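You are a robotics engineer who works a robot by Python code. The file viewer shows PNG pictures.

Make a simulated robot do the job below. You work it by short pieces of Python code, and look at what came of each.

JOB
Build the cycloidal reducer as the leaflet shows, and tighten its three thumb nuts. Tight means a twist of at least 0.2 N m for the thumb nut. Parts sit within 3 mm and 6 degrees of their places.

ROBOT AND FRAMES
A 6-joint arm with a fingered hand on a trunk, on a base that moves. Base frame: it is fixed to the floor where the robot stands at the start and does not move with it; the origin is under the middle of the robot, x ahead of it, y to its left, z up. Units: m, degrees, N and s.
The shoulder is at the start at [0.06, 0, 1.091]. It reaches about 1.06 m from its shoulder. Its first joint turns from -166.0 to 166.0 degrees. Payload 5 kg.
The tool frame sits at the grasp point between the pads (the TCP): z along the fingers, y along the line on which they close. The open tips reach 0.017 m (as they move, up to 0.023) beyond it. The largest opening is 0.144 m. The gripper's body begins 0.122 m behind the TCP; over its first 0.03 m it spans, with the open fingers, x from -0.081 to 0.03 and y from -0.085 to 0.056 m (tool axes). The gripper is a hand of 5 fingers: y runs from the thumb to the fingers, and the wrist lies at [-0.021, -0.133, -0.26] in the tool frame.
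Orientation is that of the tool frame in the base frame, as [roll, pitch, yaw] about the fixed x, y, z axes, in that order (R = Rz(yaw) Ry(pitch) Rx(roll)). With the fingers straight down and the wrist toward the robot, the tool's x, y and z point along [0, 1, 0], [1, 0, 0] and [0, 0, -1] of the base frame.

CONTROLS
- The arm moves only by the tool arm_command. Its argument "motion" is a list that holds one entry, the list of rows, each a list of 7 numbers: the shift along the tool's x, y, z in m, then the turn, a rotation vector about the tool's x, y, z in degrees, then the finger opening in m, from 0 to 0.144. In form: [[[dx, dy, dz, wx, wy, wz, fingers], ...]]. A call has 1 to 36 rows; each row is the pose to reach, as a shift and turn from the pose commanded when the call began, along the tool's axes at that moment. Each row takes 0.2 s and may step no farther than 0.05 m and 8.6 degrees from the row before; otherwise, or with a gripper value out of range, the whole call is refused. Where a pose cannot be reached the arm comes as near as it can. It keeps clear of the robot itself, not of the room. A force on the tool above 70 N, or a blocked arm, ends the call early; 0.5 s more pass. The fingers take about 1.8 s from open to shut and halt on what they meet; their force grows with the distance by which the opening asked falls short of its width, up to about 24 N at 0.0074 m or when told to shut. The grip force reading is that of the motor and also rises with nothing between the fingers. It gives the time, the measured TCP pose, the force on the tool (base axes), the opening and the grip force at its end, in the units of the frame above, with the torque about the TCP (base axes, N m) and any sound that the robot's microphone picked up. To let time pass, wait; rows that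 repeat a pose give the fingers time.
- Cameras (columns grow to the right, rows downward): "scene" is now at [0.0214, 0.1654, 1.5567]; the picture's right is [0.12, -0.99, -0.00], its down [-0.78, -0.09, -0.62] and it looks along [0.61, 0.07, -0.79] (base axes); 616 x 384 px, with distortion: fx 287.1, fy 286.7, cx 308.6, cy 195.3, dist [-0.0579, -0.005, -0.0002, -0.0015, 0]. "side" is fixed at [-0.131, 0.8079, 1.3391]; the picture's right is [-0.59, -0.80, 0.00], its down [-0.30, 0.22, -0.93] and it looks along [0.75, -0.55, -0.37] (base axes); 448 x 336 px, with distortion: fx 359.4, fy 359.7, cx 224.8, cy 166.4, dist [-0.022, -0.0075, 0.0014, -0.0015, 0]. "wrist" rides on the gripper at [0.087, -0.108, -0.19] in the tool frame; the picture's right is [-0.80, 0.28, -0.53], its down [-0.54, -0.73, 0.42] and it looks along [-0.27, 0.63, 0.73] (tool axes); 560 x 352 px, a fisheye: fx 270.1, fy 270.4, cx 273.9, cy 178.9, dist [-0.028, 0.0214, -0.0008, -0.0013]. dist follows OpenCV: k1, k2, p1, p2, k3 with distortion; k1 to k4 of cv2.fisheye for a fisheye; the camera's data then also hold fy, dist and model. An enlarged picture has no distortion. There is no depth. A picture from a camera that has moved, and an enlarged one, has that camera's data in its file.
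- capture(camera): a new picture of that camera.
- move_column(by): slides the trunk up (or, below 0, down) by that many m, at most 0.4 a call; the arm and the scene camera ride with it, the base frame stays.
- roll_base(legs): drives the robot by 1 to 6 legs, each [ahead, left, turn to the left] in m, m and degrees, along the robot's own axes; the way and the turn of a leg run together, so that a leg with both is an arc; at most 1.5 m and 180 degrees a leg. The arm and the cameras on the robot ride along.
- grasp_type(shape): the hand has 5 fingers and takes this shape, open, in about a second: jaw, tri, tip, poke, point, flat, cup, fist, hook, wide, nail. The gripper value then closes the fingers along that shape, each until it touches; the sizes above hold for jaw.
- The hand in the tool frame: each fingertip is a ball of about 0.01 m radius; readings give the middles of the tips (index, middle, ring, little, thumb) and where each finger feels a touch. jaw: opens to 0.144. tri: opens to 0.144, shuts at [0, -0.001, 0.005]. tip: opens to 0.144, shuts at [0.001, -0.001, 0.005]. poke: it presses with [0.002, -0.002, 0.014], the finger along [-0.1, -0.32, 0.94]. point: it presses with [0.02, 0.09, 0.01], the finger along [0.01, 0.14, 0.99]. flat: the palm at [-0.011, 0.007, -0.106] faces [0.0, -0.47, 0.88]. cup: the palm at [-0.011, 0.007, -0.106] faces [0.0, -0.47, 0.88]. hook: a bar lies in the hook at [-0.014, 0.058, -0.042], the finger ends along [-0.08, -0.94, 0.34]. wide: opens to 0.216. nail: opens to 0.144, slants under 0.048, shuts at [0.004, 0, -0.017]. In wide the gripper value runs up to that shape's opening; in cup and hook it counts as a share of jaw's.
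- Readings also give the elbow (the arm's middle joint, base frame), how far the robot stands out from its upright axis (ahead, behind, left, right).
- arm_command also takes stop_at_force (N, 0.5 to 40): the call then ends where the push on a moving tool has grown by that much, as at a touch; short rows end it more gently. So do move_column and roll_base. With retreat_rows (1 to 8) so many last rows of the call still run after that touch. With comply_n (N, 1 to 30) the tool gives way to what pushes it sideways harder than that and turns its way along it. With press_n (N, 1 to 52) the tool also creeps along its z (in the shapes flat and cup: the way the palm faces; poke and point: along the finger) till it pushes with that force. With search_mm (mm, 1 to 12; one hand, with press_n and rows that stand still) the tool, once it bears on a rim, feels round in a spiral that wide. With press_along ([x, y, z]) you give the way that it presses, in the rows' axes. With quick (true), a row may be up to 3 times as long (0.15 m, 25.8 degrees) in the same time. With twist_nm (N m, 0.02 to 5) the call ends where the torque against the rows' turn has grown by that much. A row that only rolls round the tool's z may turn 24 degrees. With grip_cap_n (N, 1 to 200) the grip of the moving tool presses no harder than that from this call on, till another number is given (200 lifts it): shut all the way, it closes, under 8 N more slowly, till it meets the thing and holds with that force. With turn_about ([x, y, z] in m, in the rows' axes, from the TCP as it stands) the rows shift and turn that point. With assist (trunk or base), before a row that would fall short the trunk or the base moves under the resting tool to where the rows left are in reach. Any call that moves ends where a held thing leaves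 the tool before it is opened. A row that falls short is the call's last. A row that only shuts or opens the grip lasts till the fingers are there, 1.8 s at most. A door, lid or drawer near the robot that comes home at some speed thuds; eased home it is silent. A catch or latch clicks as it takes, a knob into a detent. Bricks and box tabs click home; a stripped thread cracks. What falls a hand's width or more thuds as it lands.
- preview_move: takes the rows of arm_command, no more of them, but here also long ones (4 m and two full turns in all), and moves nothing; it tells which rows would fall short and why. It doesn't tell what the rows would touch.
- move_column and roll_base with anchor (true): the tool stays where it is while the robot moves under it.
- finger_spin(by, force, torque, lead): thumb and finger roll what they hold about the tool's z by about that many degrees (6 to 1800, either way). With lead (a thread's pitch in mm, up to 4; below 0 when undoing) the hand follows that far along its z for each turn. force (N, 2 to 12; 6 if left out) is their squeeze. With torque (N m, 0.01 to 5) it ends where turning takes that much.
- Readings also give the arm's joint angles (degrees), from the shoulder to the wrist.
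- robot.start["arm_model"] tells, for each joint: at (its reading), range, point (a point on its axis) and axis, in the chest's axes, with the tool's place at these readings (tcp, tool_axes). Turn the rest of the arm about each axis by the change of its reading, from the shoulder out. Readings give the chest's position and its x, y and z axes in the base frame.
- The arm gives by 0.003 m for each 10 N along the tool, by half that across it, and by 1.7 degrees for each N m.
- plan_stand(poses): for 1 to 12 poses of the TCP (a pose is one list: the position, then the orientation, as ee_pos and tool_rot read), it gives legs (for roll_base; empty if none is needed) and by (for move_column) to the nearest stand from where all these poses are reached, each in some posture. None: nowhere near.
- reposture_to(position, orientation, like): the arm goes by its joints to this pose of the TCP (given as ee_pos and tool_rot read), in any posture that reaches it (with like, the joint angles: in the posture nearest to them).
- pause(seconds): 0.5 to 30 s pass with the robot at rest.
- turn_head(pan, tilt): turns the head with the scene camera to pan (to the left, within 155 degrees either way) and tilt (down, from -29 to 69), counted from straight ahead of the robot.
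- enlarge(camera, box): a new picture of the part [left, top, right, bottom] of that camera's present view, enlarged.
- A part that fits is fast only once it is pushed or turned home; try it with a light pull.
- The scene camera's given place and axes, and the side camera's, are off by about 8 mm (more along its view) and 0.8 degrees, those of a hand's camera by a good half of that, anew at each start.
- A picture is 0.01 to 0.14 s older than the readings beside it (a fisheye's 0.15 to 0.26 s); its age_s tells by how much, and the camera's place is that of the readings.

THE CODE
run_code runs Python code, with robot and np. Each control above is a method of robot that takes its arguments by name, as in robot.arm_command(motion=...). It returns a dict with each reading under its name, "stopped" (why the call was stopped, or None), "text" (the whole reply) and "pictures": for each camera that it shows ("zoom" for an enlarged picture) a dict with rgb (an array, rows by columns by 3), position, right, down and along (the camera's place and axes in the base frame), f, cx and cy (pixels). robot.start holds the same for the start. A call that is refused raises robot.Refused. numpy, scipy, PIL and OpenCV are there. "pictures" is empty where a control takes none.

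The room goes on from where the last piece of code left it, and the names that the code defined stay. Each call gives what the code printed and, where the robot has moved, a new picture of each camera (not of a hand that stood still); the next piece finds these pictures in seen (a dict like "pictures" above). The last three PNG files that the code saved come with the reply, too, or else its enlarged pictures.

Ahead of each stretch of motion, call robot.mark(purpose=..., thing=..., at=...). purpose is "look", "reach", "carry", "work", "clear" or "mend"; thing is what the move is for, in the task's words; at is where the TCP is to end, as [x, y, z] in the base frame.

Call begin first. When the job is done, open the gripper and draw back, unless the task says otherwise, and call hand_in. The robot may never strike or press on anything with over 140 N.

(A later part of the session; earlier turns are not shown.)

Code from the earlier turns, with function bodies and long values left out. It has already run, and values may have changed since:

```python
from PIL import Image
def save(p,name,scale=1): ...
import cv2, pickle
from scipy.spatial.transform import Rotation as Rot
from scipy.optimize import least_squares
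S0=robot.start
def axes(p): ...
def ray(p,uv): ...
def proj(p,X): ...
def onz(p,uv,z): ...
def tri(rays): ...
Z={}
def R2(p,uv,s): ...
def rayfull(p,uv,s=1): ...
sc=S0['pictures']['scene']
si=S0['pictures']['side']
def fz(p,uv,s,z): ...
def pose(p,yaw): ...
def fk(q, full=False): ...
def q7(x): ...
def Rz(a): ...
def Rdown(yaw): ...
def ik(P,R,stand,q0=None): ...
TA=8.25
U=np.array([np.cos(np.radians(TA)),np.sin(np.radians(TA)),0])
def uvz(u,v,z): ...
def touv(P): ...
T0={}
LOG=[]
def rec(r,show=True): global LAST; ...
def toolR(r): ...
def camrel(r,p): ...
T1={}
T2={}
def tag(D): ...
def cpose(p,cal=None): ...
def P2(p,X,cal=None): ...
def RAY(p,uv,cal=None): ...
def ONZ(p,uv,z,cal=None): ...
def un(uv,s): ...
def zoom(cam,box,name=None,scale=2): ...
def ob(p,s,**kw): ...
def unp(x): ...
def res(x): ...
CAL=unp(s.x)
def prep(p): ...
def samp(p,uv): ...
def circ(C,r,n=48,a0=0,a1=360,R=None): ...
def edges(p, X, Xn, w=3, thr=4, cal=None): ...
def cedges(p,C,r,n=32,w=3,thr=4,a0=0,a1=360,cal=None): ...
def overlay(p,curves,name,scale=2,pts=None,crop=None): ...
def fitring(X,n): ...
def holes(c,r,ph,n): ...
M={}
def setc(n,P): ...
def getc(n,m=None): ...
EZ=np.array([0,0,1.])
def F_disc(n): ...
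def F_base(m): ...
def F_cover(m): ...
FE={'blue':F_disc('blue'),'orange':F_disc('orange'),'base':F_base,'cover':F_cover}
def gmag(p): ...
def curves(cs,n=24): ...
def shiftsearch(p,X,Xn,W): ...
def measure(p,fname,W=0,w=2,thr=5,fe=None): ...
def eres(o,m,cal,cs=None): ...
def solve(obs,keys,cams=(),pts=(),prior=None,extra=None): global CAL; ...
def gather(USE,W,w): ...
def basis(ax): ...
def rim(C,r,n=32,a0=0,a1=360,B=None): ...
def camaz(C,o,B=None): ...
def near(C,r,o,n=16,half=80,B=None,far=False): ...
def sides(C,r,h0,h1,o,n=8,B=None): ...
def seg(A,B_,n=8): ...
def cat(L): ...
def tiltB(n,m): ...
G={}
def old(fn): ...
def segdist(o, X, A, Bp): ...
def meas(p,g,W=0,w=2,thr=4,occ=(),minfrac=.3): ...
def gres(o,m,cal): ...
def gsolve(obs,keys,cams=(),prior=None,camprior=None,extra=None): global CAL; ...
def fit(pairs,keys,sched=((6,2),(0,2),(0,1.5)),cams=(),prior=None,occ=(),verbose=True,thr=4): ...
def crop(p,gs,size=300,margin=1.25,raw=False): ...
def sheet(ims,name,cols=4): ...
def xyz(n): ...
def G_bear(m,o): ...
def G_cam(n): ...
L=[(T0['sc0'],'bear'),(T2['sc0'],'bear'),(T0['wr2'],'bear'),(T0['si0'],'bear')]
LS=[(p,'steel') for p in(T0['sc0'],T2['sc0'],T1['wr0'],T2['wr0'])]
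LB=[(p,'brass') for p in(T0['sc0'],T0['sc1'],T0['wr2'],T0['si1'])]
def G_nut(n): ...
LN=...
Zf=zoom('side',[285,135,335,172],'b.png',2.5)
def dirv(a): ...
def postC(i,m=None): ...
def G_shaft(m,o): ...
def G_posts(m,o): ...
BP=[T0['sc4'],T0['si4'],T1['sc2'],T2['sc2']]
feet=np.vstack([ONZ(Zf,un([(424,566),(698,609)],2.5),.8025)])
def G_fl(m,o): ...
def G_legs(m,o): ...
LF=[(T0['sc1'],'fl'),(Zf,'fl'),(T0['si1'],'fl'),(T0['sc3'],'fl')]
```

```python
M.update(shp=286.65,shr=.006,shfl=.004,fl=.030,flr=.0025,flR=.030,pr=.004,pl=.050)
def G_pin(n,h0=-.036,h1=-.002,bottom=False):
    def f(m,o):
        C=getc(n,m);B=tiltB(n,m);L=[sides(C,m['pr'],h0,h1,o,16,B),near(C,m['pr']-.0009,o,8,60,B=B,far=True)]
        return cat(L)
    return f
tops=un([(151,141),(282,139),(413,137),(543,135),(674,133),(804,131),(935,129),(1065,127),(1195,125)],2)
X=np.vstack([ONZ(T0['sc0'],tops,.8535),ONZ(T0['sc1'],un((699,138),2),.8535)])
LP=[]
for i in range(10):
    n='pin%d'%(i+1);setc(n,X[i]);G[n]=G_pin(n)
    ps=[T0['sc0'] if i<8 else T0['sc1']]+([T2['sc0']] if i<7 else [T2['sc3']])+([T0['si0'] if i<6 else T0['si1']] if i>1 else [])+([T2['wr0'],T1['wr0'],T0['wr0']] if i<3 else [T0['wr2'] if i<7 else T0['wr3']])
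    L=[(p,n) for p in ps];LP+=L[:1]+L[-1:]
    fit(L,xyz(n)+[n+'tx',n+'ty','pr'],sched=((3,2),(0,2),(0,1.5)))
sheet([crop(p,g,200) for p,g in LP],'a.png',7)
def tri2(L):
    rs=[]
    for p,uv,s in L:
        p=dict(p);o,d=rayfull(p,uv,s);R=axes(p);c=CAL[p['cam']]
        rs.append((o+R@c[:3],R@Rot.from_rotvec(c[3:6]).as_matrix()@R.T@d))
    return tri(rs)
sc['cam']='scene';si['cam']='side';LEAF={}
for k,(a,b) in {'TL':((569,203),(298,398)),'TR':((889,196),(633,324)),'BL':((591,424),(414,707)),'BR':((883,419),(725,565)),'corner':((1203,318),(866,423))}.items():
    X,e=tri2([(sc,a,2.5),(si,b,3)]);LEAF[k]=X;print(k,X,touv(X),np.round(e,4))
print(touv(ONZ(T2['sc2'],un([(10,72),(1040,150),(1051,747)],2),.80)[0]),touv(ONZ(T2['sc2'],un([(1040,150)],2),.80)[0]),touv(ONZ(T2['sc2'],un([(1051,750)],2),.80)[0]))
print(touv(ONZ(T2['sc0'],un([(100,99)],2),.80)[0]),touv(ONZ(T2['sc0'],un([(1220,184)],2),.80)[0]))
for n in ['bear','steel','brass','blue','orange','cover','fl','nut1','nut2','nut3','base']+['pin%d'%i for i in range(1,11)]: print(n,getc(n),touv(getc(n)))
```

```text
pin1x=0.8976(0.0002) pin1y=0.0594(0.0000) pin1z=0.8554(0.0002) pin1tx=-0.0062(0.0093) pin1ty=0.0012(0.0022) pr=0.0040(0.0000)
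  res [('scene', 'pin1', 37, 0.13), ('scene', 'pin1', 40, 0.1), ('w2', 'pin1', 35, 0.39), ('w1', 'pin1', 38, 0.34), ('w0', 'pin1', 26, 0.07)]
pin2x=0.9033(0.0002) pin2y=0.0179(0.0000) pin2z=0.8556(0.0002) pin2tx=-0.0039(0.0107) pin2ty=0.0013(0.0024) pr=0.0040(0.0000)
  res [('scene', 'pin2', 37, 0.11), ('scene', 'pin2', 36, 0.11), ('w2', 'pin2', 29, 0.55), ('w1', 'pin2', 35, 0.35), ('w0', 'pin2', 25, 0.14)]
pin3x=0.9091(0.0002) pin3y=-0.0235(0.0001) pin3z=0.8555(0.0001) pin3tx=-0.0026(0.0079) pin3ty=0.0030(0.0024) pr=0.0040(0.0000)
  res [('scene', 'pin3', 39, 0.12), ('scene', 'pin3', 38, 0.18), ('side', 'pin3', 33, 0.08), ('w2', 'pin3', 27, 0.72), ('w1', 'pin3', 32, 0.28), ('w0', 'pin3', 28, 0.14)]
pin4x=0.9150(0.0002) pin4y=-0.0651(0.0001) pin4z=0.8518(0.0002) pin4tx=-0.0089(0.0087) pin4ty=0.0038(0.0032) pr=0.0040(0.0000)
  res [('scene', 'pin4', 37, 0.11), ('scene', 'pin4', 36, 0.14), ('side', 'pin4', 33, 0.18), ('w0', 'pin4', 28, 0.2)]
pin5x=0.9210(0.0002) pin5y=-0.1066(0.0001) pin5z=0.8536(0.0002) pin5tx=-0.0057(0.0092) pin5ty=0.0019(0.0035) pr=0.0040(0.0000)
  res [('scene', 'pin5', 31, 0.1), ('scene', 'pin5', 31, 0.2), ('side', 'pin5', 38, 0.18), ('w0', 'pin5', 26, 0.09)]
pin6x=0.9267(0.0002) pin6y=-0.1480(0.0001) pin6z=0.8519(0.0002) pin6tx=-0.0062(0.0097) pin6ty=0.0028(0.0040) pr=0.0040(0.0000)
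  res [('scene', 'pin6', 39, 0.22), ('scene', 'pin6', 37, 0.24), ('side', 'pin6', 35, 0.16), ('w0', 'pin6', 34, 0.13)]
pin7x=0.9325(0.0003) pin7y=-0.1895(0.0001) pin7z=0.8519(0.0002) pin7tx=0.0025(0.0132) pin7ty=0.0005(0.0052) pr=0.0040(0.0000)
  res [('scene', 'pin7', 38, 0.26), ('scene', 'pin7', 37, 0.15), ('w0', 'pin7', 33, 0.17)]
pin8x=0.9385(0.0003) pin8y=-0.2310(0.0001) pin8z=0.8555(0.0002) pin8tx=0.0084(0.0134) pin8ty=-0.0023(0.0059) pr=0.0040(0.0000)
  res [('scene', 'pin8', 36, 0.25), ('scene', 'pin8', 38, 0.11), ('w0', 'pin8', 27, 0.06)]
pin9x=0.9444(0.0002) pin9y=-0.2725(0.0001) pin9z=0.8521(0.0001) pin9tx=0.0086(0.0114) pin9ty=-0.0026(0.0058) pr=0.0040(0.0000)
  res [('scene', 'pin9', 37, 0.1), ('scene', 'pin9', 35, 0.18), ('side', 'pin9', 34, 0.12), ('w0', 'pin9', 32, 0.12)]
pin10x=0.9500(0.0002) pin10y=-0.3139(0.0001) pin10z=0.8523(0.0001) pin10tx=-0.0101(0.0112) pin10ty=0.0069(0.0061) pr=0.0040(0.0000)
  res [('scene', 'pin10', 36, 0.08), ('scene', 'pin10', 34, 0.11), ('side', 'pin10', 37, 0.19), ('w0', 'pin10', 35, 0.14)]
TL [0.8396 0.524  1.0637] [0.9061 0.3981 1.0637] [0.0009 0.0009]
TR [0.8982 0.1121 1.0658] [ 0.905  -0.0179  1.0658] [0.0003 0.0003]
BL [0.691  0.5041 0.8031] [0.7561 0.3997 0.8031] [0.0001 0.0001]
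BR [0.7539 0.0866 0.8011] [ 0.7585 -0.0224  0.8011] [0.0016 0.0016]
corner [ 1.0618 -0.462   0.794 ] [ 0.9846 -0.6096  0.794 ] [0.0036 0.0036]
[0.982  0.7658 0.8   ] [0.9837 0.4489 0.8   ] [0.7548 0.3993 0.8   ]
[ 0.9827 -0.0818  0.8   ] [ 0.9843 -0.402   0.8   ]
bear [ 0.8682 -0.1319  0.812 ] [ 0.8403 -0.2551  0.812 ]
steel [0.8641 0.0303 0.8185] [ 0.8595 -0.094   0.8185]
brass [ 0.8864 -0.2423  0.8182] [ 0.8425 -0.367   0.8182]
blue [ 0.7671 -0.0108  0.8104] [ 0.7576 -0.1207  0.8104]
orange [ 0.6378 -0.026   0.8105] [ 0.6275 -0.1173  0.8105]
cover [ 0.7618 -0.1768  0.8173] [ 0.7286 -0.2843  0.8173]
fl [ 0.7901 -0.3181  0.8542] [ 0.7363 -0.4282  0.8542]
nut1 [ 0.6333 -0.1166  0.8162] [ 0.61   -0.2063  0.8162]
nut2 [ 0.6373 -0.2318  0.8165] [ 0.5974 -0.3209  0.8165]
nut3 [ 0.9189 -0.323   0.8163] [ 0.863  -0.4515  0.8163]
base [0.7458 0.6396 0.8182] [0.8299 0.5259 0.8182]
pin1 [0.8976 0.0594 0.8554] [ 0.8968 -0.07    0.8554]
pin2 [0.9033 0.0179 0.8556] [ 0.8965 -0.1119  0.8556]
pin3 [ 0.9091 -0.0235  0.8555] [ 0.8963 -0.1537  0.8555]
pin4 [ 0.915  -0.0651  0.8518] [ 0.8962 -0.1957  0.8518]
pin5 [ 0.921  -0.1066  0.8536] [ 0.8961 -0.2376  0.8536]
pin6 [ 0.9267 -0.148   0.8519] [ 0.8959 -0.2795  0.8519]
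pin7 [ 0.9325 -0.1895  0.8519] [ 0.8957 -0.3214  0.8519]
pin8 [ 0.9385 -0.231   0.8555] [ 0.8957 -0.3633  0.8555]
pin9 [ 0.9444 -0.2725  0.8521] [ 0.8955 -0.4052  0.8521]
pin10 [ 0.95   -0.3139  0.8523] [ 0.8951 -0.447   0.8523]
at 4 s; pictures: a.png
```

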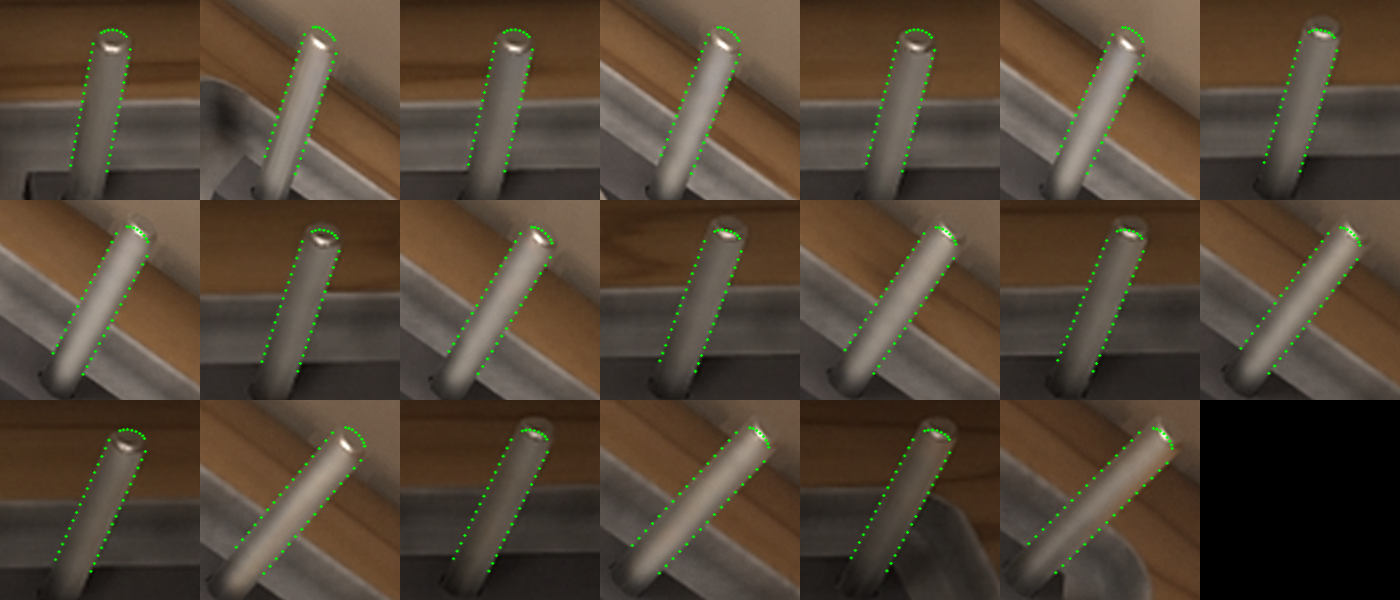

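```python
from scipy.interpolate import CubicSpline
from scipy.spatial.transform import Slerp
for i in range(1,11): M['pin%dz'%i]=.8555;M['pin%dtx'%i]=0;M['pin%dty'%i]=0
M0=dict(M)
FLOOR=.8023
CMD={'p':np.array([.6007,-.0895,.9335]),'R':Rdown(8.39),'g':.14}
def RT(yaw): return Rdown(TA+yaw)
def rows_for(poses):
    out=[]
    for p,R,g in poses:
        d=CMD['R'].T@(np.array(p)-CMD['p']);w=np.degrees(Rot.from_matrix(CMD['R'].T@R).as_rotvec())
        out.append([float(x) for x in np.r_[d,w,np.clip(g,0,.144)]])
    return out
def smoothpath(way,rc=.05):
    # polyline with rounded corners, densely sampled
    way=[np.array(w,float) for w in way];P=[way[0]]
    for i in range(1,len(way)-1):
        a,b,c=way[i-1:i+2];r=rc[i-1] if np.ndim(rc) else rc
        la=np.linalg.norm(b-a);lc=np.linalg.norm(c-b)
        r1=min(r,la*(1 if i==1 else .5));r2=min(r,lc*(1 if i==len(way)-2 else .5))
        A=b+(a-b)/la*r1;C=b+(c-b)/lc*r2
        for t in np.linspace(0,1,20): P.append((1-t)**2*A+2*t*(1-t)*b+t*t*C)
    P.append(way[-1]);P=np.array(P);s=np.r_[0,np.cumsum(np.linalg.norm(np.diff(P,axis=0),axis=1))]
    return P,s
def plan(way,R1=None,g=None,rc=.05,vmax=.046,acc=.013,rot=(0,1),gr=(0,.6),nmin=1,v0=0,v1=0):
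    R0=CMD['R'];R1=R0 if R1 is None else R1;g0=CMD['g'];g=g0 if g is None else g
    P,s=smoothpath([CMD['p']]+list(way),rc);L=s[-1]
    rv=Rot.from_matrix(R0.T@R1).as_rotvec()
    for n in range(max(nmin,1),80):
        k=np.arange(n);v=np.minimum(np.minimum(v0+acc*(k+.6),v1+acc*(n-k-.4)),vmax)
        if v.sum()<L: continue
        f=np.cumsum(v)/v.sum();x=np.clip((f-rot[0])/(rot[1]-rot[0]),0,1);x=.5*x+.5*x*x*(3-2*x)
        if np.degrees(np.linalg.norm(rv))*np.diff(np.r_[0,x]).max()>8.3: continue
        break
    y=np.clip(((k+1)/n-gr[0])/(gr[1]-gr[0]),0,1)
    return [(np.array([np.interp(fi*L,s,P[:,j]) for j in range(3)]),R0@Rot.from_rotvec(rv*xi).as_matrix(),g0+(g-g0)*yi) for fi,xi,yi in zip(f,x,y)]
def go(poses,show=True,sync=None,**kw):
    r=robot.arm_command(motion=[rows_for(poses)],**kw);rec(r,show)
    CMD['p'],CMD['R'],CMD['g']=np.array(poses[-1][0],float),poses[-1][1],poses[-1][2]
    if sync or (sync is None and (r['stopped'] or 'press_n' in kw or 'comply_n' in kw)): CMD['p']=np.array(r['ee_pos'])
    if show: print('   n',len(poses),'meas-cmd mm',np.round((np.array(r['ee_pos'])-CMD['p'])*1e3,1),'rot',np.round(np.degrees(Rot.from_matrix(toolR(r)@CMD['R'].T).as_rotvec()),2),'tips',r['fingertips'][0],r['fingertips'][4],{k:v for k,v in r.items() if k not in S0 and k!='pictures'})
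    return r
def prev(poses): return robot.preview_move(motion=[rows_for(poses)])['text']
B=getc('bear');tgt=np.r_[B[:2],.868]
pl=plan([np.r_[B[:2]-U[:2]*.03,.91],tgt],RT(-30),.042,rc=.08)
print(prev(pl))
robot.mark(purpose='reach',thing='bearing',at=[float(x) for x in tgt])
r=rec(robot.grasp_type(shape='nail'));print(r['fingertips'])
r=go(pl);print(r['text'])
```

```text
every row is in reach
fingertips at the last pose, as now bent (base frame): [[0.939, -0.159, 0.863], [0.859, -0.142, 0.928], [0.845, -0.161, 0.941], [0.837, -0.175, 0.951], [0.791, -0.101, 0.865]]
{'stopped': None, 'ee_pos': [0.601, -0.0896, 0.9336], 'tool_rot': [180.0, 0.0, 98.4], 'contact_force': [1.3, 0.0, -0.3], 'moment': [-0.01, -0.02, -0.04], 'opening': 0.1398, 'grasp_force': 0.1, 'joint angles': [51.1, -16.1, 0.0, 134.0, 27.8, 52.4, -90.7]}
[[-0.0009, 0.0763, 0.0047], [-0.0135, -0.0047, -0.0661], [-0.035, -0.01, -0.0782], [-0.0512, -0.0115, -0.0867], [-0.0002, -0.0826, 0.0025]]
{'stopped': None, 'ee_pos': [0.8673, -0.1307, 0.8663], 'tool_rot': [180.0, 0.1, 68.2], 'contact_force': [-0.6, -0.4, -0.1], 'moment': [0.01, -0.03, -0.01], 'opening': 0.0408, 'grasp_force': 0.1, 'joint angles': [29.2, 21.3, 0.0, 101.2, -7.3, 23.6, -3.9]}
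   n 10 meas-cmd mm [-0.9  1.2 -1.7] rot [-0.09  0.04 -0.05] tips [0.0013, 0.0302, -0.0158] [0.0025, -0.0327, -0.0185] {"joints allow a turn about the tool's z of": [0.0, 0.0]}
t: 8.4
ee_pos: [0.8673, -0.1307, 0.8663]
tool_rot: [180.0, 0.1, 68.2]
contact_force: [-0.6, -0.4, -0.1]
moment: [0.01, -0.03, -0.01]
opening: 0.0408
grasp_force: 0.1
shape: nail
fingertips: [[0.0013, 0.0302, -0.0158], [-0.0132, -0.0062, -0.0672], [-0.035, -0.01, -0.0782], [-0.0509, -0.0123, -0.0884], [0.0025, -0.0327, -0.0185]]
joint angles: [29.2, 21.3, 0.0, 101.2, -7.3, 23.6, -3.9]
elbow: [0.3919, 0.0244, 1.3168]
joints allow a turn about the tool's z of: [0.0, 0.0]
trunk travel left (down, up): [-0.41, 0.18]
robot x, y, heading: [0.1789, 0.0818, 8.2]
stands out: [0.735, 0.319, 0.319, 0.401]
chest position: [0.1785, 0.0783, 1.0019]
chest axes: [[0.9893, 0.1458, -0.001], [-0.1458, 0.9893, 0.0004], [0.001, -0.0002, 1.0]]
head pan, tilt: [6.8, 51.7]
at 8 s; pictures: scene, wrist, side
```

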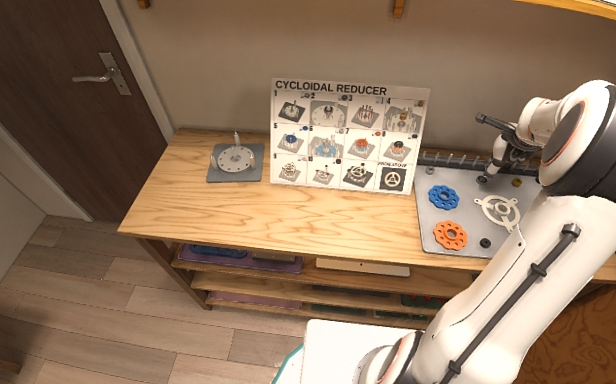

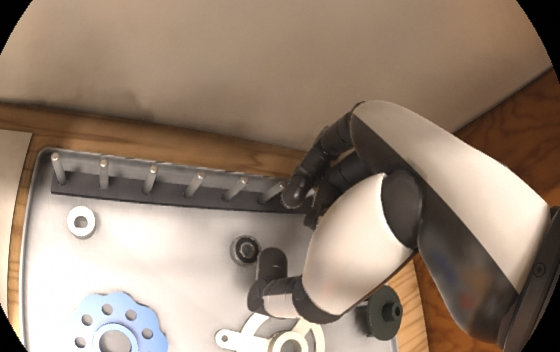

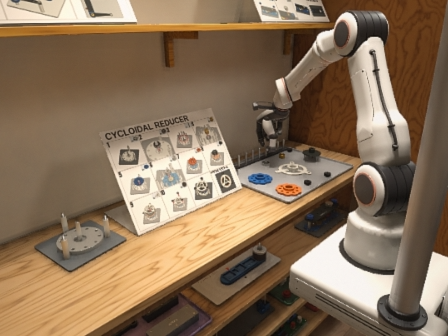

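```python
FULL={c:dict(seen[c],cam=c) for c in seen}
def projfull(p,X):
    o,R,f=cpose(p);Y=(np.atleast_2d(X)-o)@R
    K=np.array([[p['f'],0,p['cx']],[0,p['fy'],p['cy']],[0,0,1]])
    if p['model']=='fisheye': return cv2.fisheye.projectPoints(Y.reshape(-1,1,3),np.zeros(3),np.zeros(3),K,np.array(p['dist']))[0].reshape(-1,2)
    return cv2.projectPoints(Y,np.zeros(3),np.zeros(3),K,np.array(p['dist']))[0].reshape(-1,2)
def fresh():
    for c in('scene','wrist','side'): FULL[c]=dict(robot.capture(camera=c)['pictures'][c],cam=c)
def look(cam,X,half=None,name=None,scale=2,wc=None):
    p=FULL[cam];c=projfull(p,X)[0];H,W=p['rgb'].shape[:2]
    hw,hh={'scene':(50,31),'side':(37,27.7),'wrist':(45,45)}[cam]
    if half: hw,hh=hw*half,hh*half
    c=np.clip(c,[hw,hh],[W-hw,H-hh])
    z=zoom(cam,[c[0]-hw,c[1]-hh,c[0]+hw,c[1]+hh],name,scale)
    if cam=='wrist' and wc:
        z['cam']=wc
        if wc not in CAL: CAL[wc]=CAL['wrist'].copy()
    return z
def tips(r=None):
    r=r or LAST; return np.array(r['ee_pos'])+np.array(r['fingertips'])@toolR(r).T
T=np.array(LAST['ee_pos'])
H3={'si':look('side',T+[0,0,.02],1,'a.png',2.5),'sc':look('scene',T+[0,0,.02],1,'b.png',2),'wr':look('wrist',T+[0,0,0.0],1.5,'c.png',2,wc='w3')}
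H3['pins']=look('wrist',getc('pin3')-[.01,0,.03],1.5,wc='w3');H3['steel']=look('wrist',getc('steel'),1,wc='w3');H3['blue']=look('wrist',getc('blue'),1.2,wc='w3');H3['bear']=look('wrist',getc('bear'),1,wc='w3');H3['cover']=look('wrist',getc('cover'),1.3,wc='w3')
R3=LAST
print(FULL['scene']['position'],camrel(LAST,FULL['wrist']))
```

```text
[0.1757 0.2459 1.4667] (array([ 0.0867, -0.1092, -0.1915]), array([[-0.7968, -0.5438, -0.2633],
       [ 0.2865, -0.7238,  0.6277],
       [-0.5319,  0.4248,  0.7326]]))
at 8 s; pictures: a.png, b.png, c.png
```

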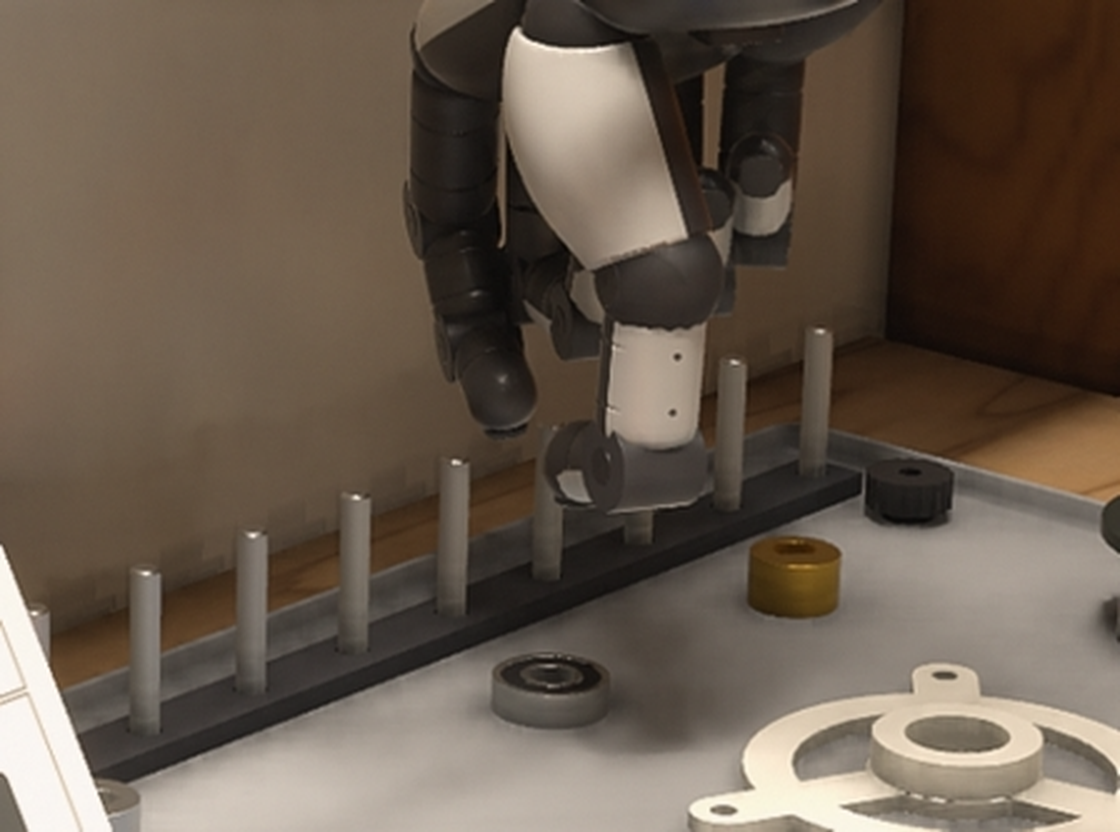

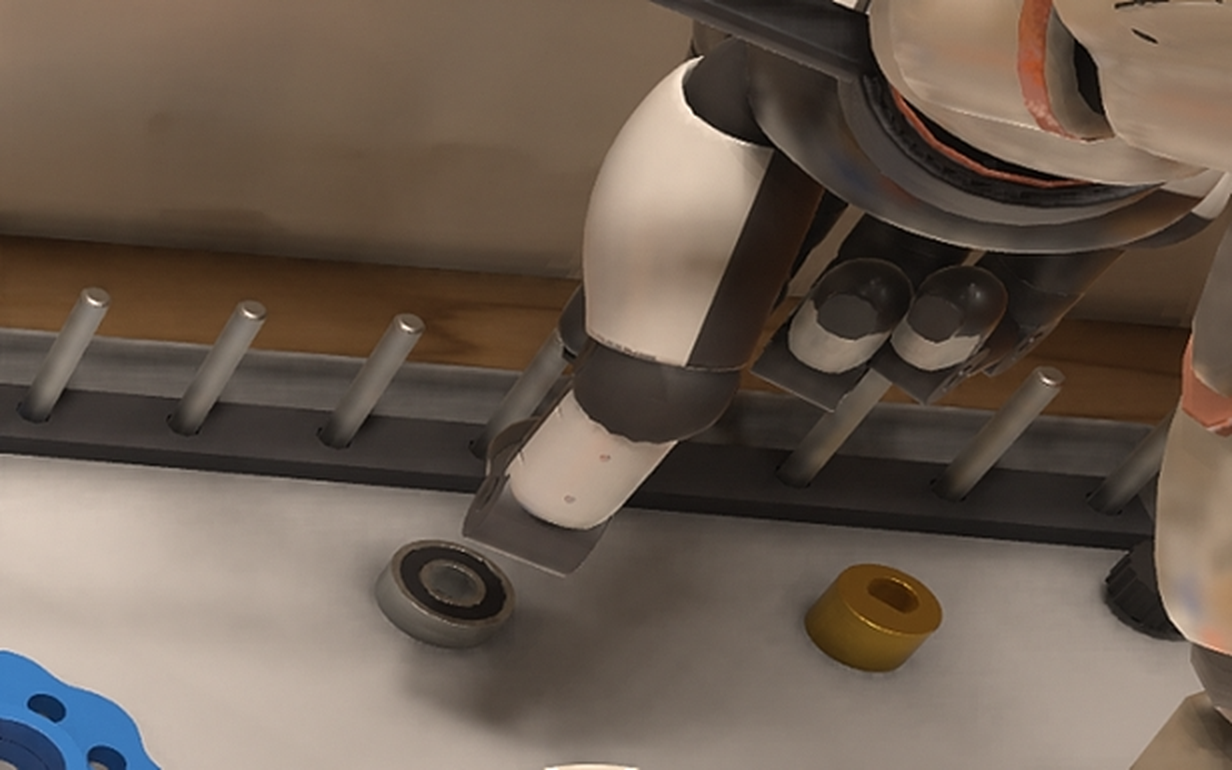

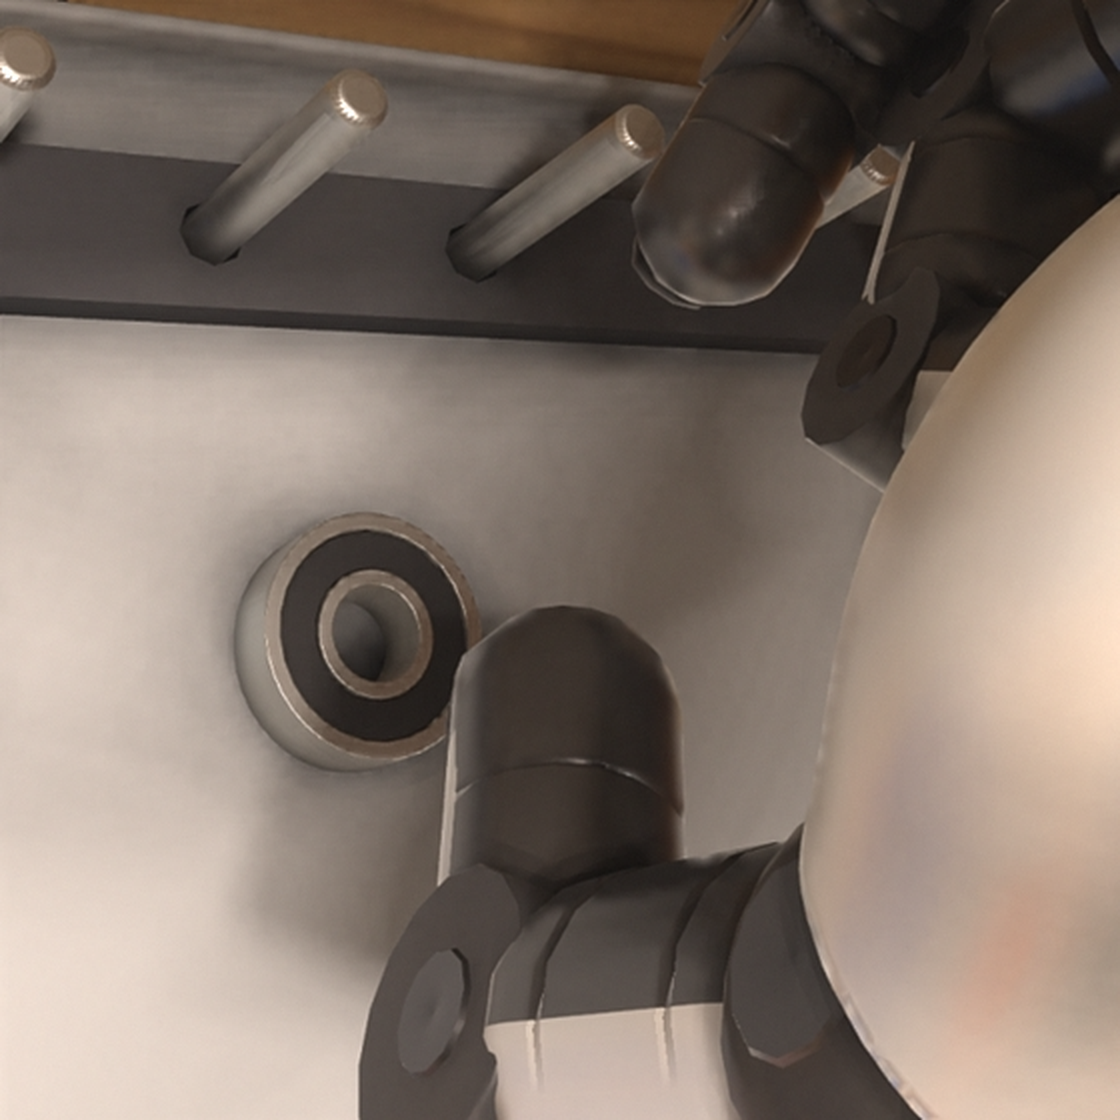

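```python
def tri3(L): return tri([(lambda od:(od[0],od[1][0]))(RAY(p,un(uv,s))) for p,uv,s in L])
# pose of the wrist camera from the resting parts
obs=fit([(H3['bear'],'bear'),(H3['steel'],'steel'),(H3['blue'],'blue'),(H3['cover'],'cover')]+[(H3['pins'],'pin%d'%i) for i in(2,3,4)],[],cams=['w3'],sched=((14,3),(3,2),(0,2),(0,1.5)))
print([o['shift'] for o in obs],CAL['w3'],CAL['wrist'])
def totool(X,r): return toolR(r).T@(X-np.array(r['ee_pos']))
for k,L in {'thDIP':[(H3['si'],(602,468),2.5),(H3['wr'],(432,1010),2)],'ixTip':[(H3['si'],(502,392),2.5),(H3['wr'],(727,213),2)],'ixDIP':[(H3['si'],(443,345),2.5),(H3['wr'],(742,20),2)],'mfDIP':[(H3['si'],(562,318),2.5),(H3['wr'],(866,350),2)],'thTip':[(H3['si'],(578,455),2.5),(H3['wr'],(567,715),2)],'lfTip':[(H3['si'],(760,165),2.5),(H3['sc'],(958,312),2)],'lfDIPcorner':[(H3['si'],(787,266),2.5),(H3['sc'],(928,402),2)]}.items():
    X,e=tri3(L);print(k,totool(X,R3),np.round(e,4))
print(R3['fingertips'])
sheet([crop(o['p'],o['f']) for o in obs],'a.png')
```

```text
res [('w3', 'bear', 114, 0.39), ('w3', 'steel', 103, 0.35), ('w3', 'blue', 235, 0.36), ('w3', 'cover', 48, 0.19), ('w3', 'pin2', 38, 0.21), ('w3', 'pin3', 34, 0.22), ('w3', 'pin4', 37, 0.49)]
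[(0, 0), (0, 0), (0, 0), (0, 0), (0, 0), (0, 0), (0, 0)] [-0.0022 -0.001   0.0087 -0.0048 -0.0031 -0.0002  0.    ] [ 0.001  -0.0005  0.0067 -0.008  -0.004  -0.0022  0.    ]
thDIP [ 0.0119 -0.0597 -0.0263] [0.0005 0.0005]
ixTip [ 0.0032  0.0357 -0.016 ] [0.0005 0.0005]
ixDIP [ 0.0136  0.0537 -0.0249] [0.0002 0.0002]
mfDIP [-0.0019  0.0075 -0.0447] [0.0009 0.0009]
thTip [ 0.0056 -0.0288 -0.0193] [0.0001 0.0001]
lfTip [-0.0503 -0.0109 -0.0876] [0.001 0.001]
lfDIPcorner [-0.0596 -0.0075 -0.059 ] [0.0004 0.0004]
[[0.0013, 0.0302, -0.0158], [-0.0132, -0.0062, -0.0672], [-0.035, -0.01, -0.0782], [-0.0509, -0.0123, -0.0884], [0.0025, -0.0327, -0.0185]]
at 8 s; pictures: a.png
```

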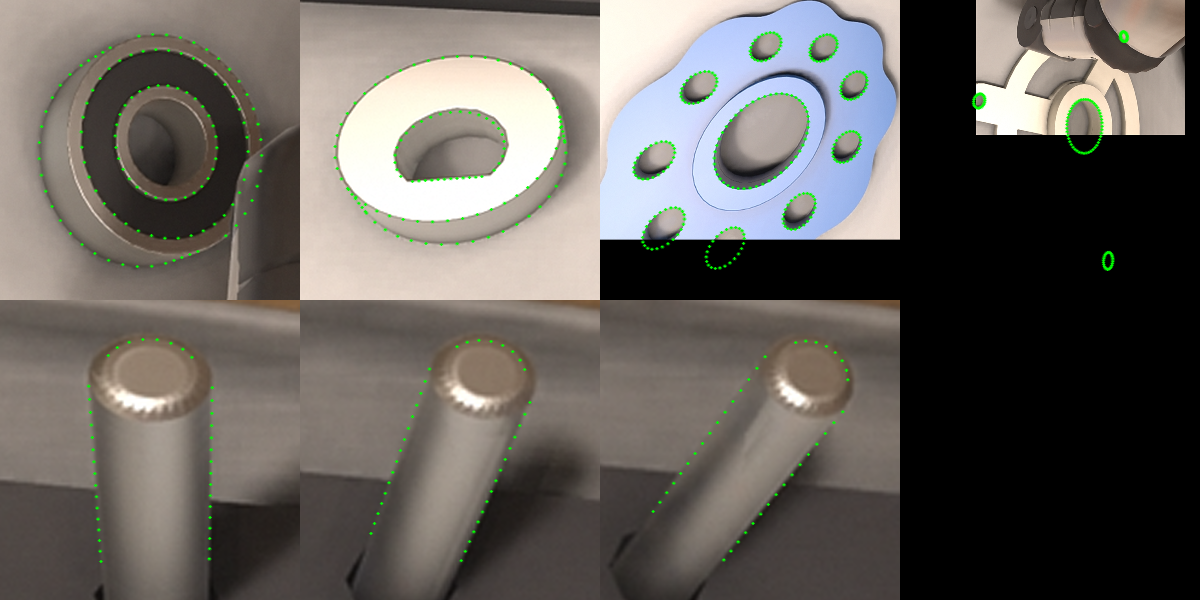

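```python
def sph(C,r,o,dirn,n=24,half=85):
    v=C-o;D=np.linalg.norm(v);v=v/D;e1=dirn-v*(dirn@v);e1/=np.linalg.norm(e1);B=np.c_[e1,np.cross(v,e1),v]
    return rim(C-v*r*r/D,r*np.sqrt(1-r*r/D/D),n,-half,half,B)
Rt=toolR(R3);tp=tips(R3)
setc('ix',tp[0]);setc('th',tp[4]);M.update(ixr=.0095,thr=.0105)
G['ix']=lambda m,o:sph(getc('ix',m),m['ixr'],o,Rt@np.array([0,-.9,.45]),half=100)
G['th']=lambda m,o:sph(getc('th',m),m['thr'],o,Rt@np.array([0,.97,.2]),half=80)
im0=[crop(H3[c],g,300,1.8) for c,g in(('wr','ix'),('si','ix'),('wr','th'),('si','th'))]
fit([(H3['wr'],'ix'),(H3['si'],'ix')],xyz('ix')+['ixr'],sched=((10,4),(2,3),(0,2)))
fit([(H3['wr'],'th')],['thx','thy'],sched=((12,4),(2,3),(0,2)))
print(totool(getc('ix'),R3),totool(getc('th'),R3))
sheet(im0+[crop(H3[c],g,300,1.8) for c,g in(('wr','ix'),('si','ix'),('wr','th'),('si','th'))],'a.png')
```

```text
ixx=0.8917(0.0002) ixy=-0.1351(0.0002) ixz=0.8839(0.0002) ixr=0.0076(0.0001)
  res [('w3', 'ix', 8, 0.45), ('side', 'ix', 21, 0.51)]
thx=0.8389(0.0002) thy=-0.1155(0.0001)
  res [('w3', 'th', 7, 0.7)]
[ 0.005   0.0243 -0.0177] [ 0.0035 -0.0321 -0.0185]
at 8 s; pictures: a.png
```

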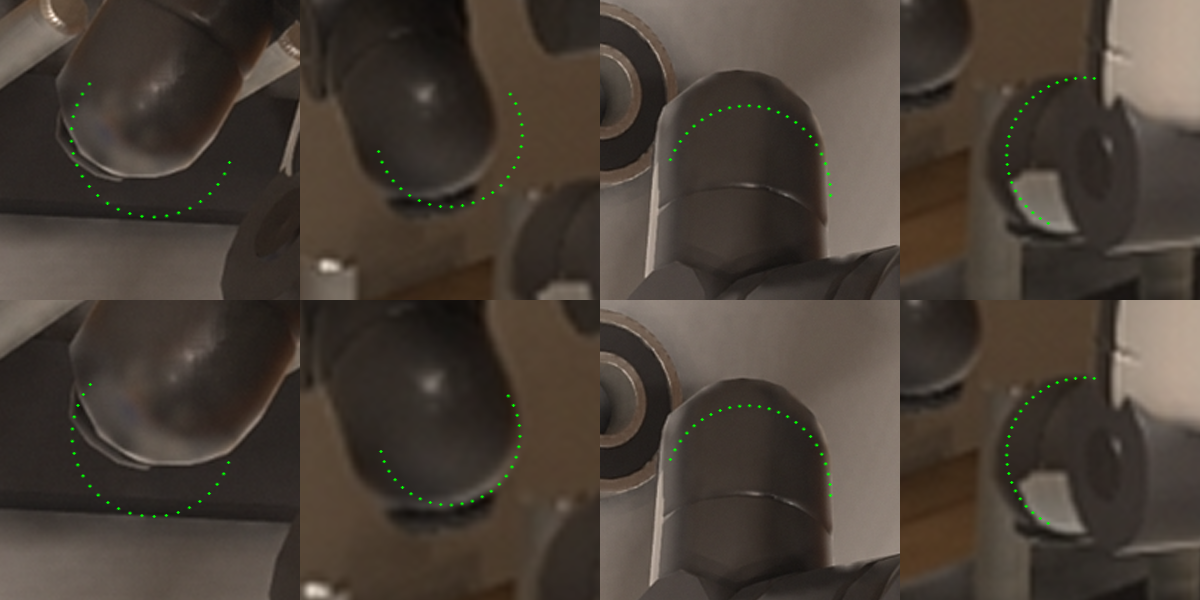

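```python
setc('off',Rt@np.array([.0015,.0045,0]));M.update(ixr=.0092,thr=.0105)
def G_tip(r,i,d,half):
    tp=tips(r)[i];R=toolR(r)
    return lambda m,o:sph(tp+getc('off',m),m['ixr' if i==0 else 'thr'],o,R@np.array(d,float),half=half)
G['ix3']=G_tip(R3,0,[0,-.9,.45],95);G['th3']=G_tip(R3,4,[0,.97,.2],75);G['ix3s']=G_tip(R3,0,[-1,-.5,0],50)
L=[(H3['wr'],'ix3'),(H3['si'],'ix3s'),(H3['wr'],'th3'),(H3['si'],'th3')]
fit(L,xyz('off')+['ixr','thr'],sched=((0,6),(0,4),(0,2)),thr=2)
ims=[crop(p,g,300,1.8) for p,g in L];off3=getc('off');print(Rt.T@off3)
R2_=LOG[2];print(R2_['ee_pos'],R2_['fingertips'])
G['ix2']=G_tip(R2_,0,[0,0,1],80);G['th2']=G_tip(R2_,4,[0,.5,1],60)
L=[(T2['wr5'],'ix2'),(Zf,'ix2'),(T2['sc0'],'ix2'),(Zf,'th2')]
fit(L,xyz('off'),sched=((0,6),(0,4),(0,2)),thr=2)
sheet(ims+[crop(p,g,300,1.8) for p,g in L],'a.png')
```

```text
offx=0.0054(0.0001) offy=0.0004(0.0001) offz=-0.0006(0.0002) ixr=0.0100(0.0001) thr=0.0098(0.0001)
  res [('w3', 'ix3', 24, 0.41), ('side', 'ix3s', 24, 0.48), ('w3', 'th3', 23, 0.44), ('side', 'th3', 23, 0.63)]
[0.0024 0.0049 0.0006]
[0.6008, -0.0897, 0.9338] [[-0.0009, 0.0763, 0.0047], [-0.0125, -0.0046, -0.0598], [-0.0361, -0.011, -0.0731], [-0.0515, -0.0136, -0.0824], [-0.0002, -0.0826, 0.0025]]
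offx=0.0061(0.0001) offy=0.0002(0.0001) offz=-0.0012(0.0001)
  res [('w2', 'ix2', 20, 0.71), ('side', 'ix2', 11, 0.86), ('scene', 'ix2', 12, 0.7), ('side', 'th2', 11, 0.81)]
at 8 s; pictures: a.png
```

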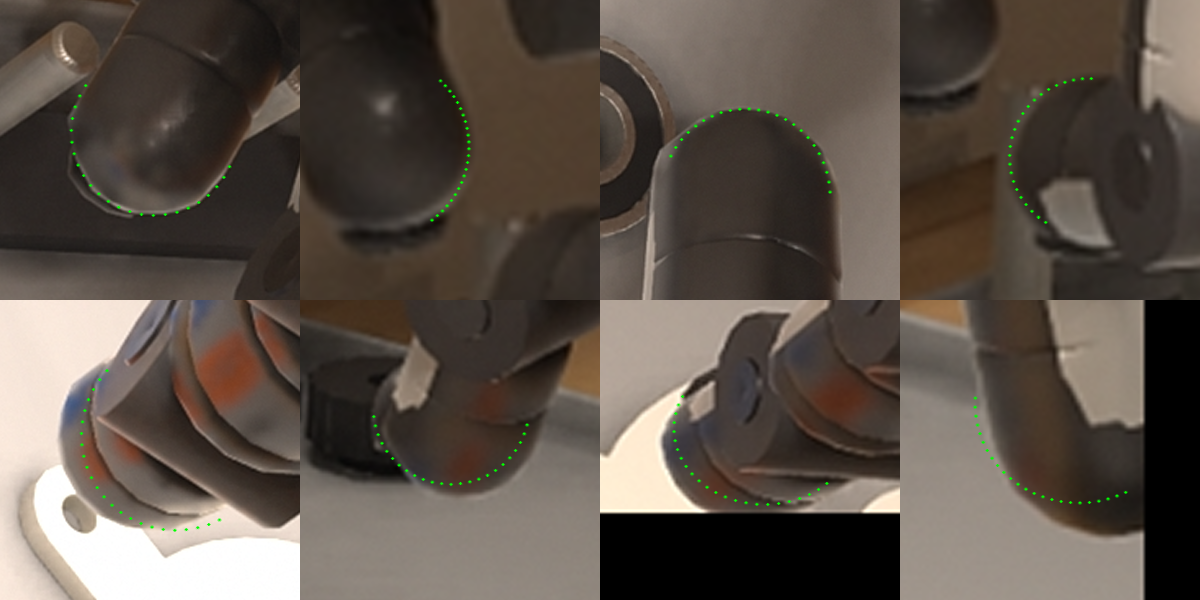

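```python
Rs=[toolR(r).T@cpose(p)[1] for r,p in((S0,T0['wr0']),(LOG[0],T1['wr0']),(LOG[2],T2['wr0']),(R3,H3['wr']))]
HE_R=Rot.from_matrix(Rs).mean().as_matrix();print([np.degrees(Rot.from_matrix(r@HE_R.T).as_rotvec()) for r in Rs])
o3,Rc3,_=cpose(H3['wr']);HE_p=(Rc3@HE_R.T).T@(o3-np.array(R3['ee_pos'])-off3);print(HE_p)
def vistool(p):
    o,Rc,_=cpose(p);R=Rc@HE_R.T; return o-R@HE_p,R
for r,p in((S0,T0['wr0']),(LOG[0],T1['wr0']),(LOG[2],T2['wr0']),(R3,H3['wr'])): print(vistool(p)[0]-r['ee_pos'])
OFF=vistool(H3['wr'])[0]-CMD['p'];print('OFF',OFF)
def Ry(a): return Rot.from_euler('y',a,degrees=True).as_matrix()
def Rx(a): return Rot.from_euler('x',a,degrees=True).as_matrix()
def tcpfor(X,tp,R): return np.array(X)-R@np.array(tp)-OFF
Rb=RT(-60)@Ry(7)
tgt=tcpfor(np.r_[getc('bear')[:2],FLOOR+.006+.007],[.002,-.001,-.012],Rb)
pl=plan([tgt],Rb,.042,acc=.006,vmax=.015,rot=(0,.62))
for p,R,g in pl: print(p,touv(p+OFF+R@np.array([.004,.05,-.02])),touv(p+OFF+R@np.array([0,-.06,-.026])))
print(prev(pl))
```

```text
[array([ 0.0688, -0.0506,  0.0736]), array([ 0.1198, -0.1266,  0.0457]), array([-0.0075,  0.0658,  0.0058]), array([-0.1811,  0.1114, -0.1251])]
[ 0.085  -0.1078 -0.1851]
[ 0.0034  0.0007 -0.0007]
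[0.0033 0.0006 0.0006]
[ 0.003   0.0017 -0.0005]
[ 0.0054  0.0004 -0.0006]
OFF [ 0.0045  0.0017 -0.0023]
[ 0.8681 -0.132   0.8661] [ 0.8898 -0.2765  0.8838] [ 0.7933 -0.2235  0.8897]
[ 0.8677 -0.1322  0.8609] [ 0.8879 -0.2793  0.8789] [ 0.7944 -0.2211  0.8844]
[ 0.8672 -0.1326  0.8528] [ 0.8836 -0.285   0.8711] [ 0.7976 -0.2161  0.8761]
[ 0.8666 -0.133   0.8448] [ 0.878  -0.2907  0.8631] [ 0.802 -0.211  0.868]
[ 0.8661 -0.1333  0.8367] [ 0.8724 -0.2953  0.8549] [ 0.8065 -0.2071  0.86  ]
[ 0.8655 -0.1337  0.8287] [ 0.8684 -0.298   0.8467] [ 0.8093 -0.2051  0.8522]
[ 0.865  -0.134   0.8206] [ 0.8678 -0.2983  0.8386] [ 0.8087 -0.2054  0.8441]
[ 0.8644 -0.1344  0.8125] [ 0.8672 -0.2986  0.8306] [ 0.8081 -0.2057  0.836 ]
[ 0.8641 -0.1346  0.8074] [ 0.8668 -0.2987  0.8254] [ 0.8078 -0.2058  0.8309]
[ 0.8639 -0.1347  0.8054] [ 0.8667 -0.2988  0.8235] [ 0.8076 -0.2059  0.829 ]
every row is in reach
fingertips at the last pose, as now bent (base frame): [[0.883, -0.158, 0.821], [0.843, -0.142, 0.87], [0.823, -0.154, 0.878], [0.808, -0.163, 0.886], [0.844, -0.108, 0.824]]
at 8 s; pictures: scene, wrist, side
```

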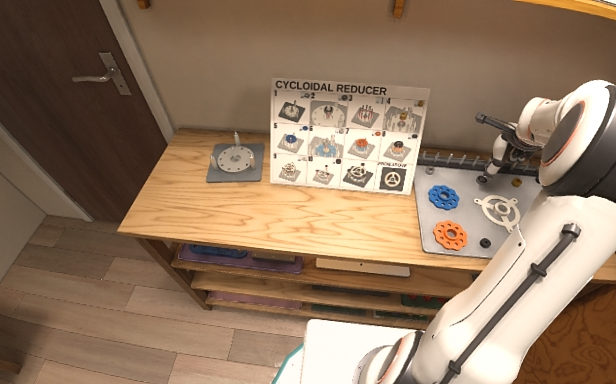

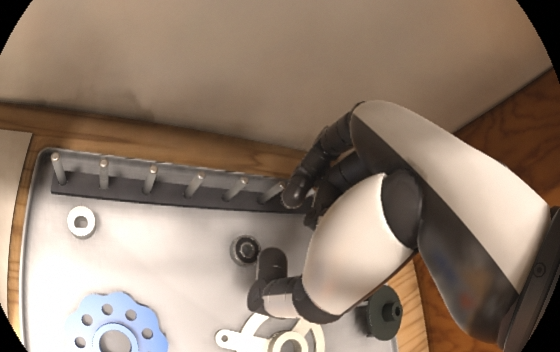

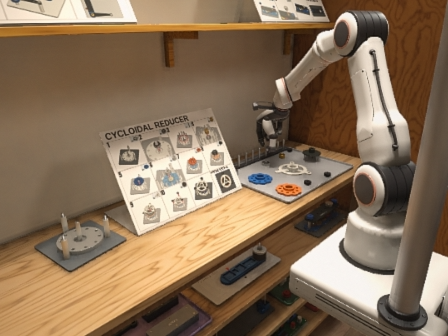

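```python
pl=plan([tgt],Rb,.042,acc=.006,vmax=.015,rot=(0,.42))
robot.mark(purpose='reach',thing='bearing',at=[float(x) for x in tgt])
r=go(pl)
WC=[10]
def newwc():
    WC[0]+=1;n='w%d'%WC[0];CAL[n]=CAL[WC[1]].copy() if len(WC)>1 else CAL['wrist'].copy();return n
def handocc(r=None,T=None,R=None):
    r=r or LAST;R=toolR(r) if R is None else R;T=(np.array(r['ee_pos'])+getc('off')) if T is None else T
    f=np.array(r['fingertips']);W=lambda x:T+R@np.array(x,float)
    if r['shape']=='nail':
        a=f[0]+[0,.019,-.009];b=f[4]+[0,-.031,-.008]
    else:
        a=f[0]+[0,.001,-.02];b=f[4]+[0,-.002,-.025]
    return [(W(f[0]),W(a),.0115),(W(a),W([.008,.04,-.095]),.014),(W(f[4]),W(b),.0125),(W(b),W([.005,-.052,-.06]),.016),(W([.005,-.05,-.07]),W([.008,-.04,-.11]),.024),(W([-.014,.003,-.045]),W([-.014,.025,-.055]),.015)]
fresh();wc=newwc()
H={'bear':look('wrist',getc('bear'),1.2,'a.png',wc=wc),'steel':look('wrist',getc('steel'),1,wc=wc),'pins':look('wrist',getc('pin4')-[0,0,.02],1.5,wc=wc),'si':look('side',getc('bear')+[0,0,.02],1,'b.png',2.5)}
```

```text
{'stopped': None, 'ee_pos': [0.8639, -0.1345, 0.8048], 'tool_rot': [-179.7, -7.0, 38.2], 'contact_force': [0.8, 0.2, 0.1], 'moment': [0.0, 0.0, -0.01], 'opening': 0.0408, 'grasp_force': 0.0, 'joint angles': [25.1, 25.8, 0.0, 105.2, -54.0, 24.2, 72.4]}
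   n 14 meas-cmd mm [-0.   0.2 -0.6] rot [ 0.23  0.18 -0.01] tips [0.0013, 0.0302, -0.0158] [0.0025, -0.0327, -0.0185] {"joints allow a turn about the tool's z of": [120.0, -10.0]}
at 12 s; pictures: scene, wrist, side, a.png, b.png
```

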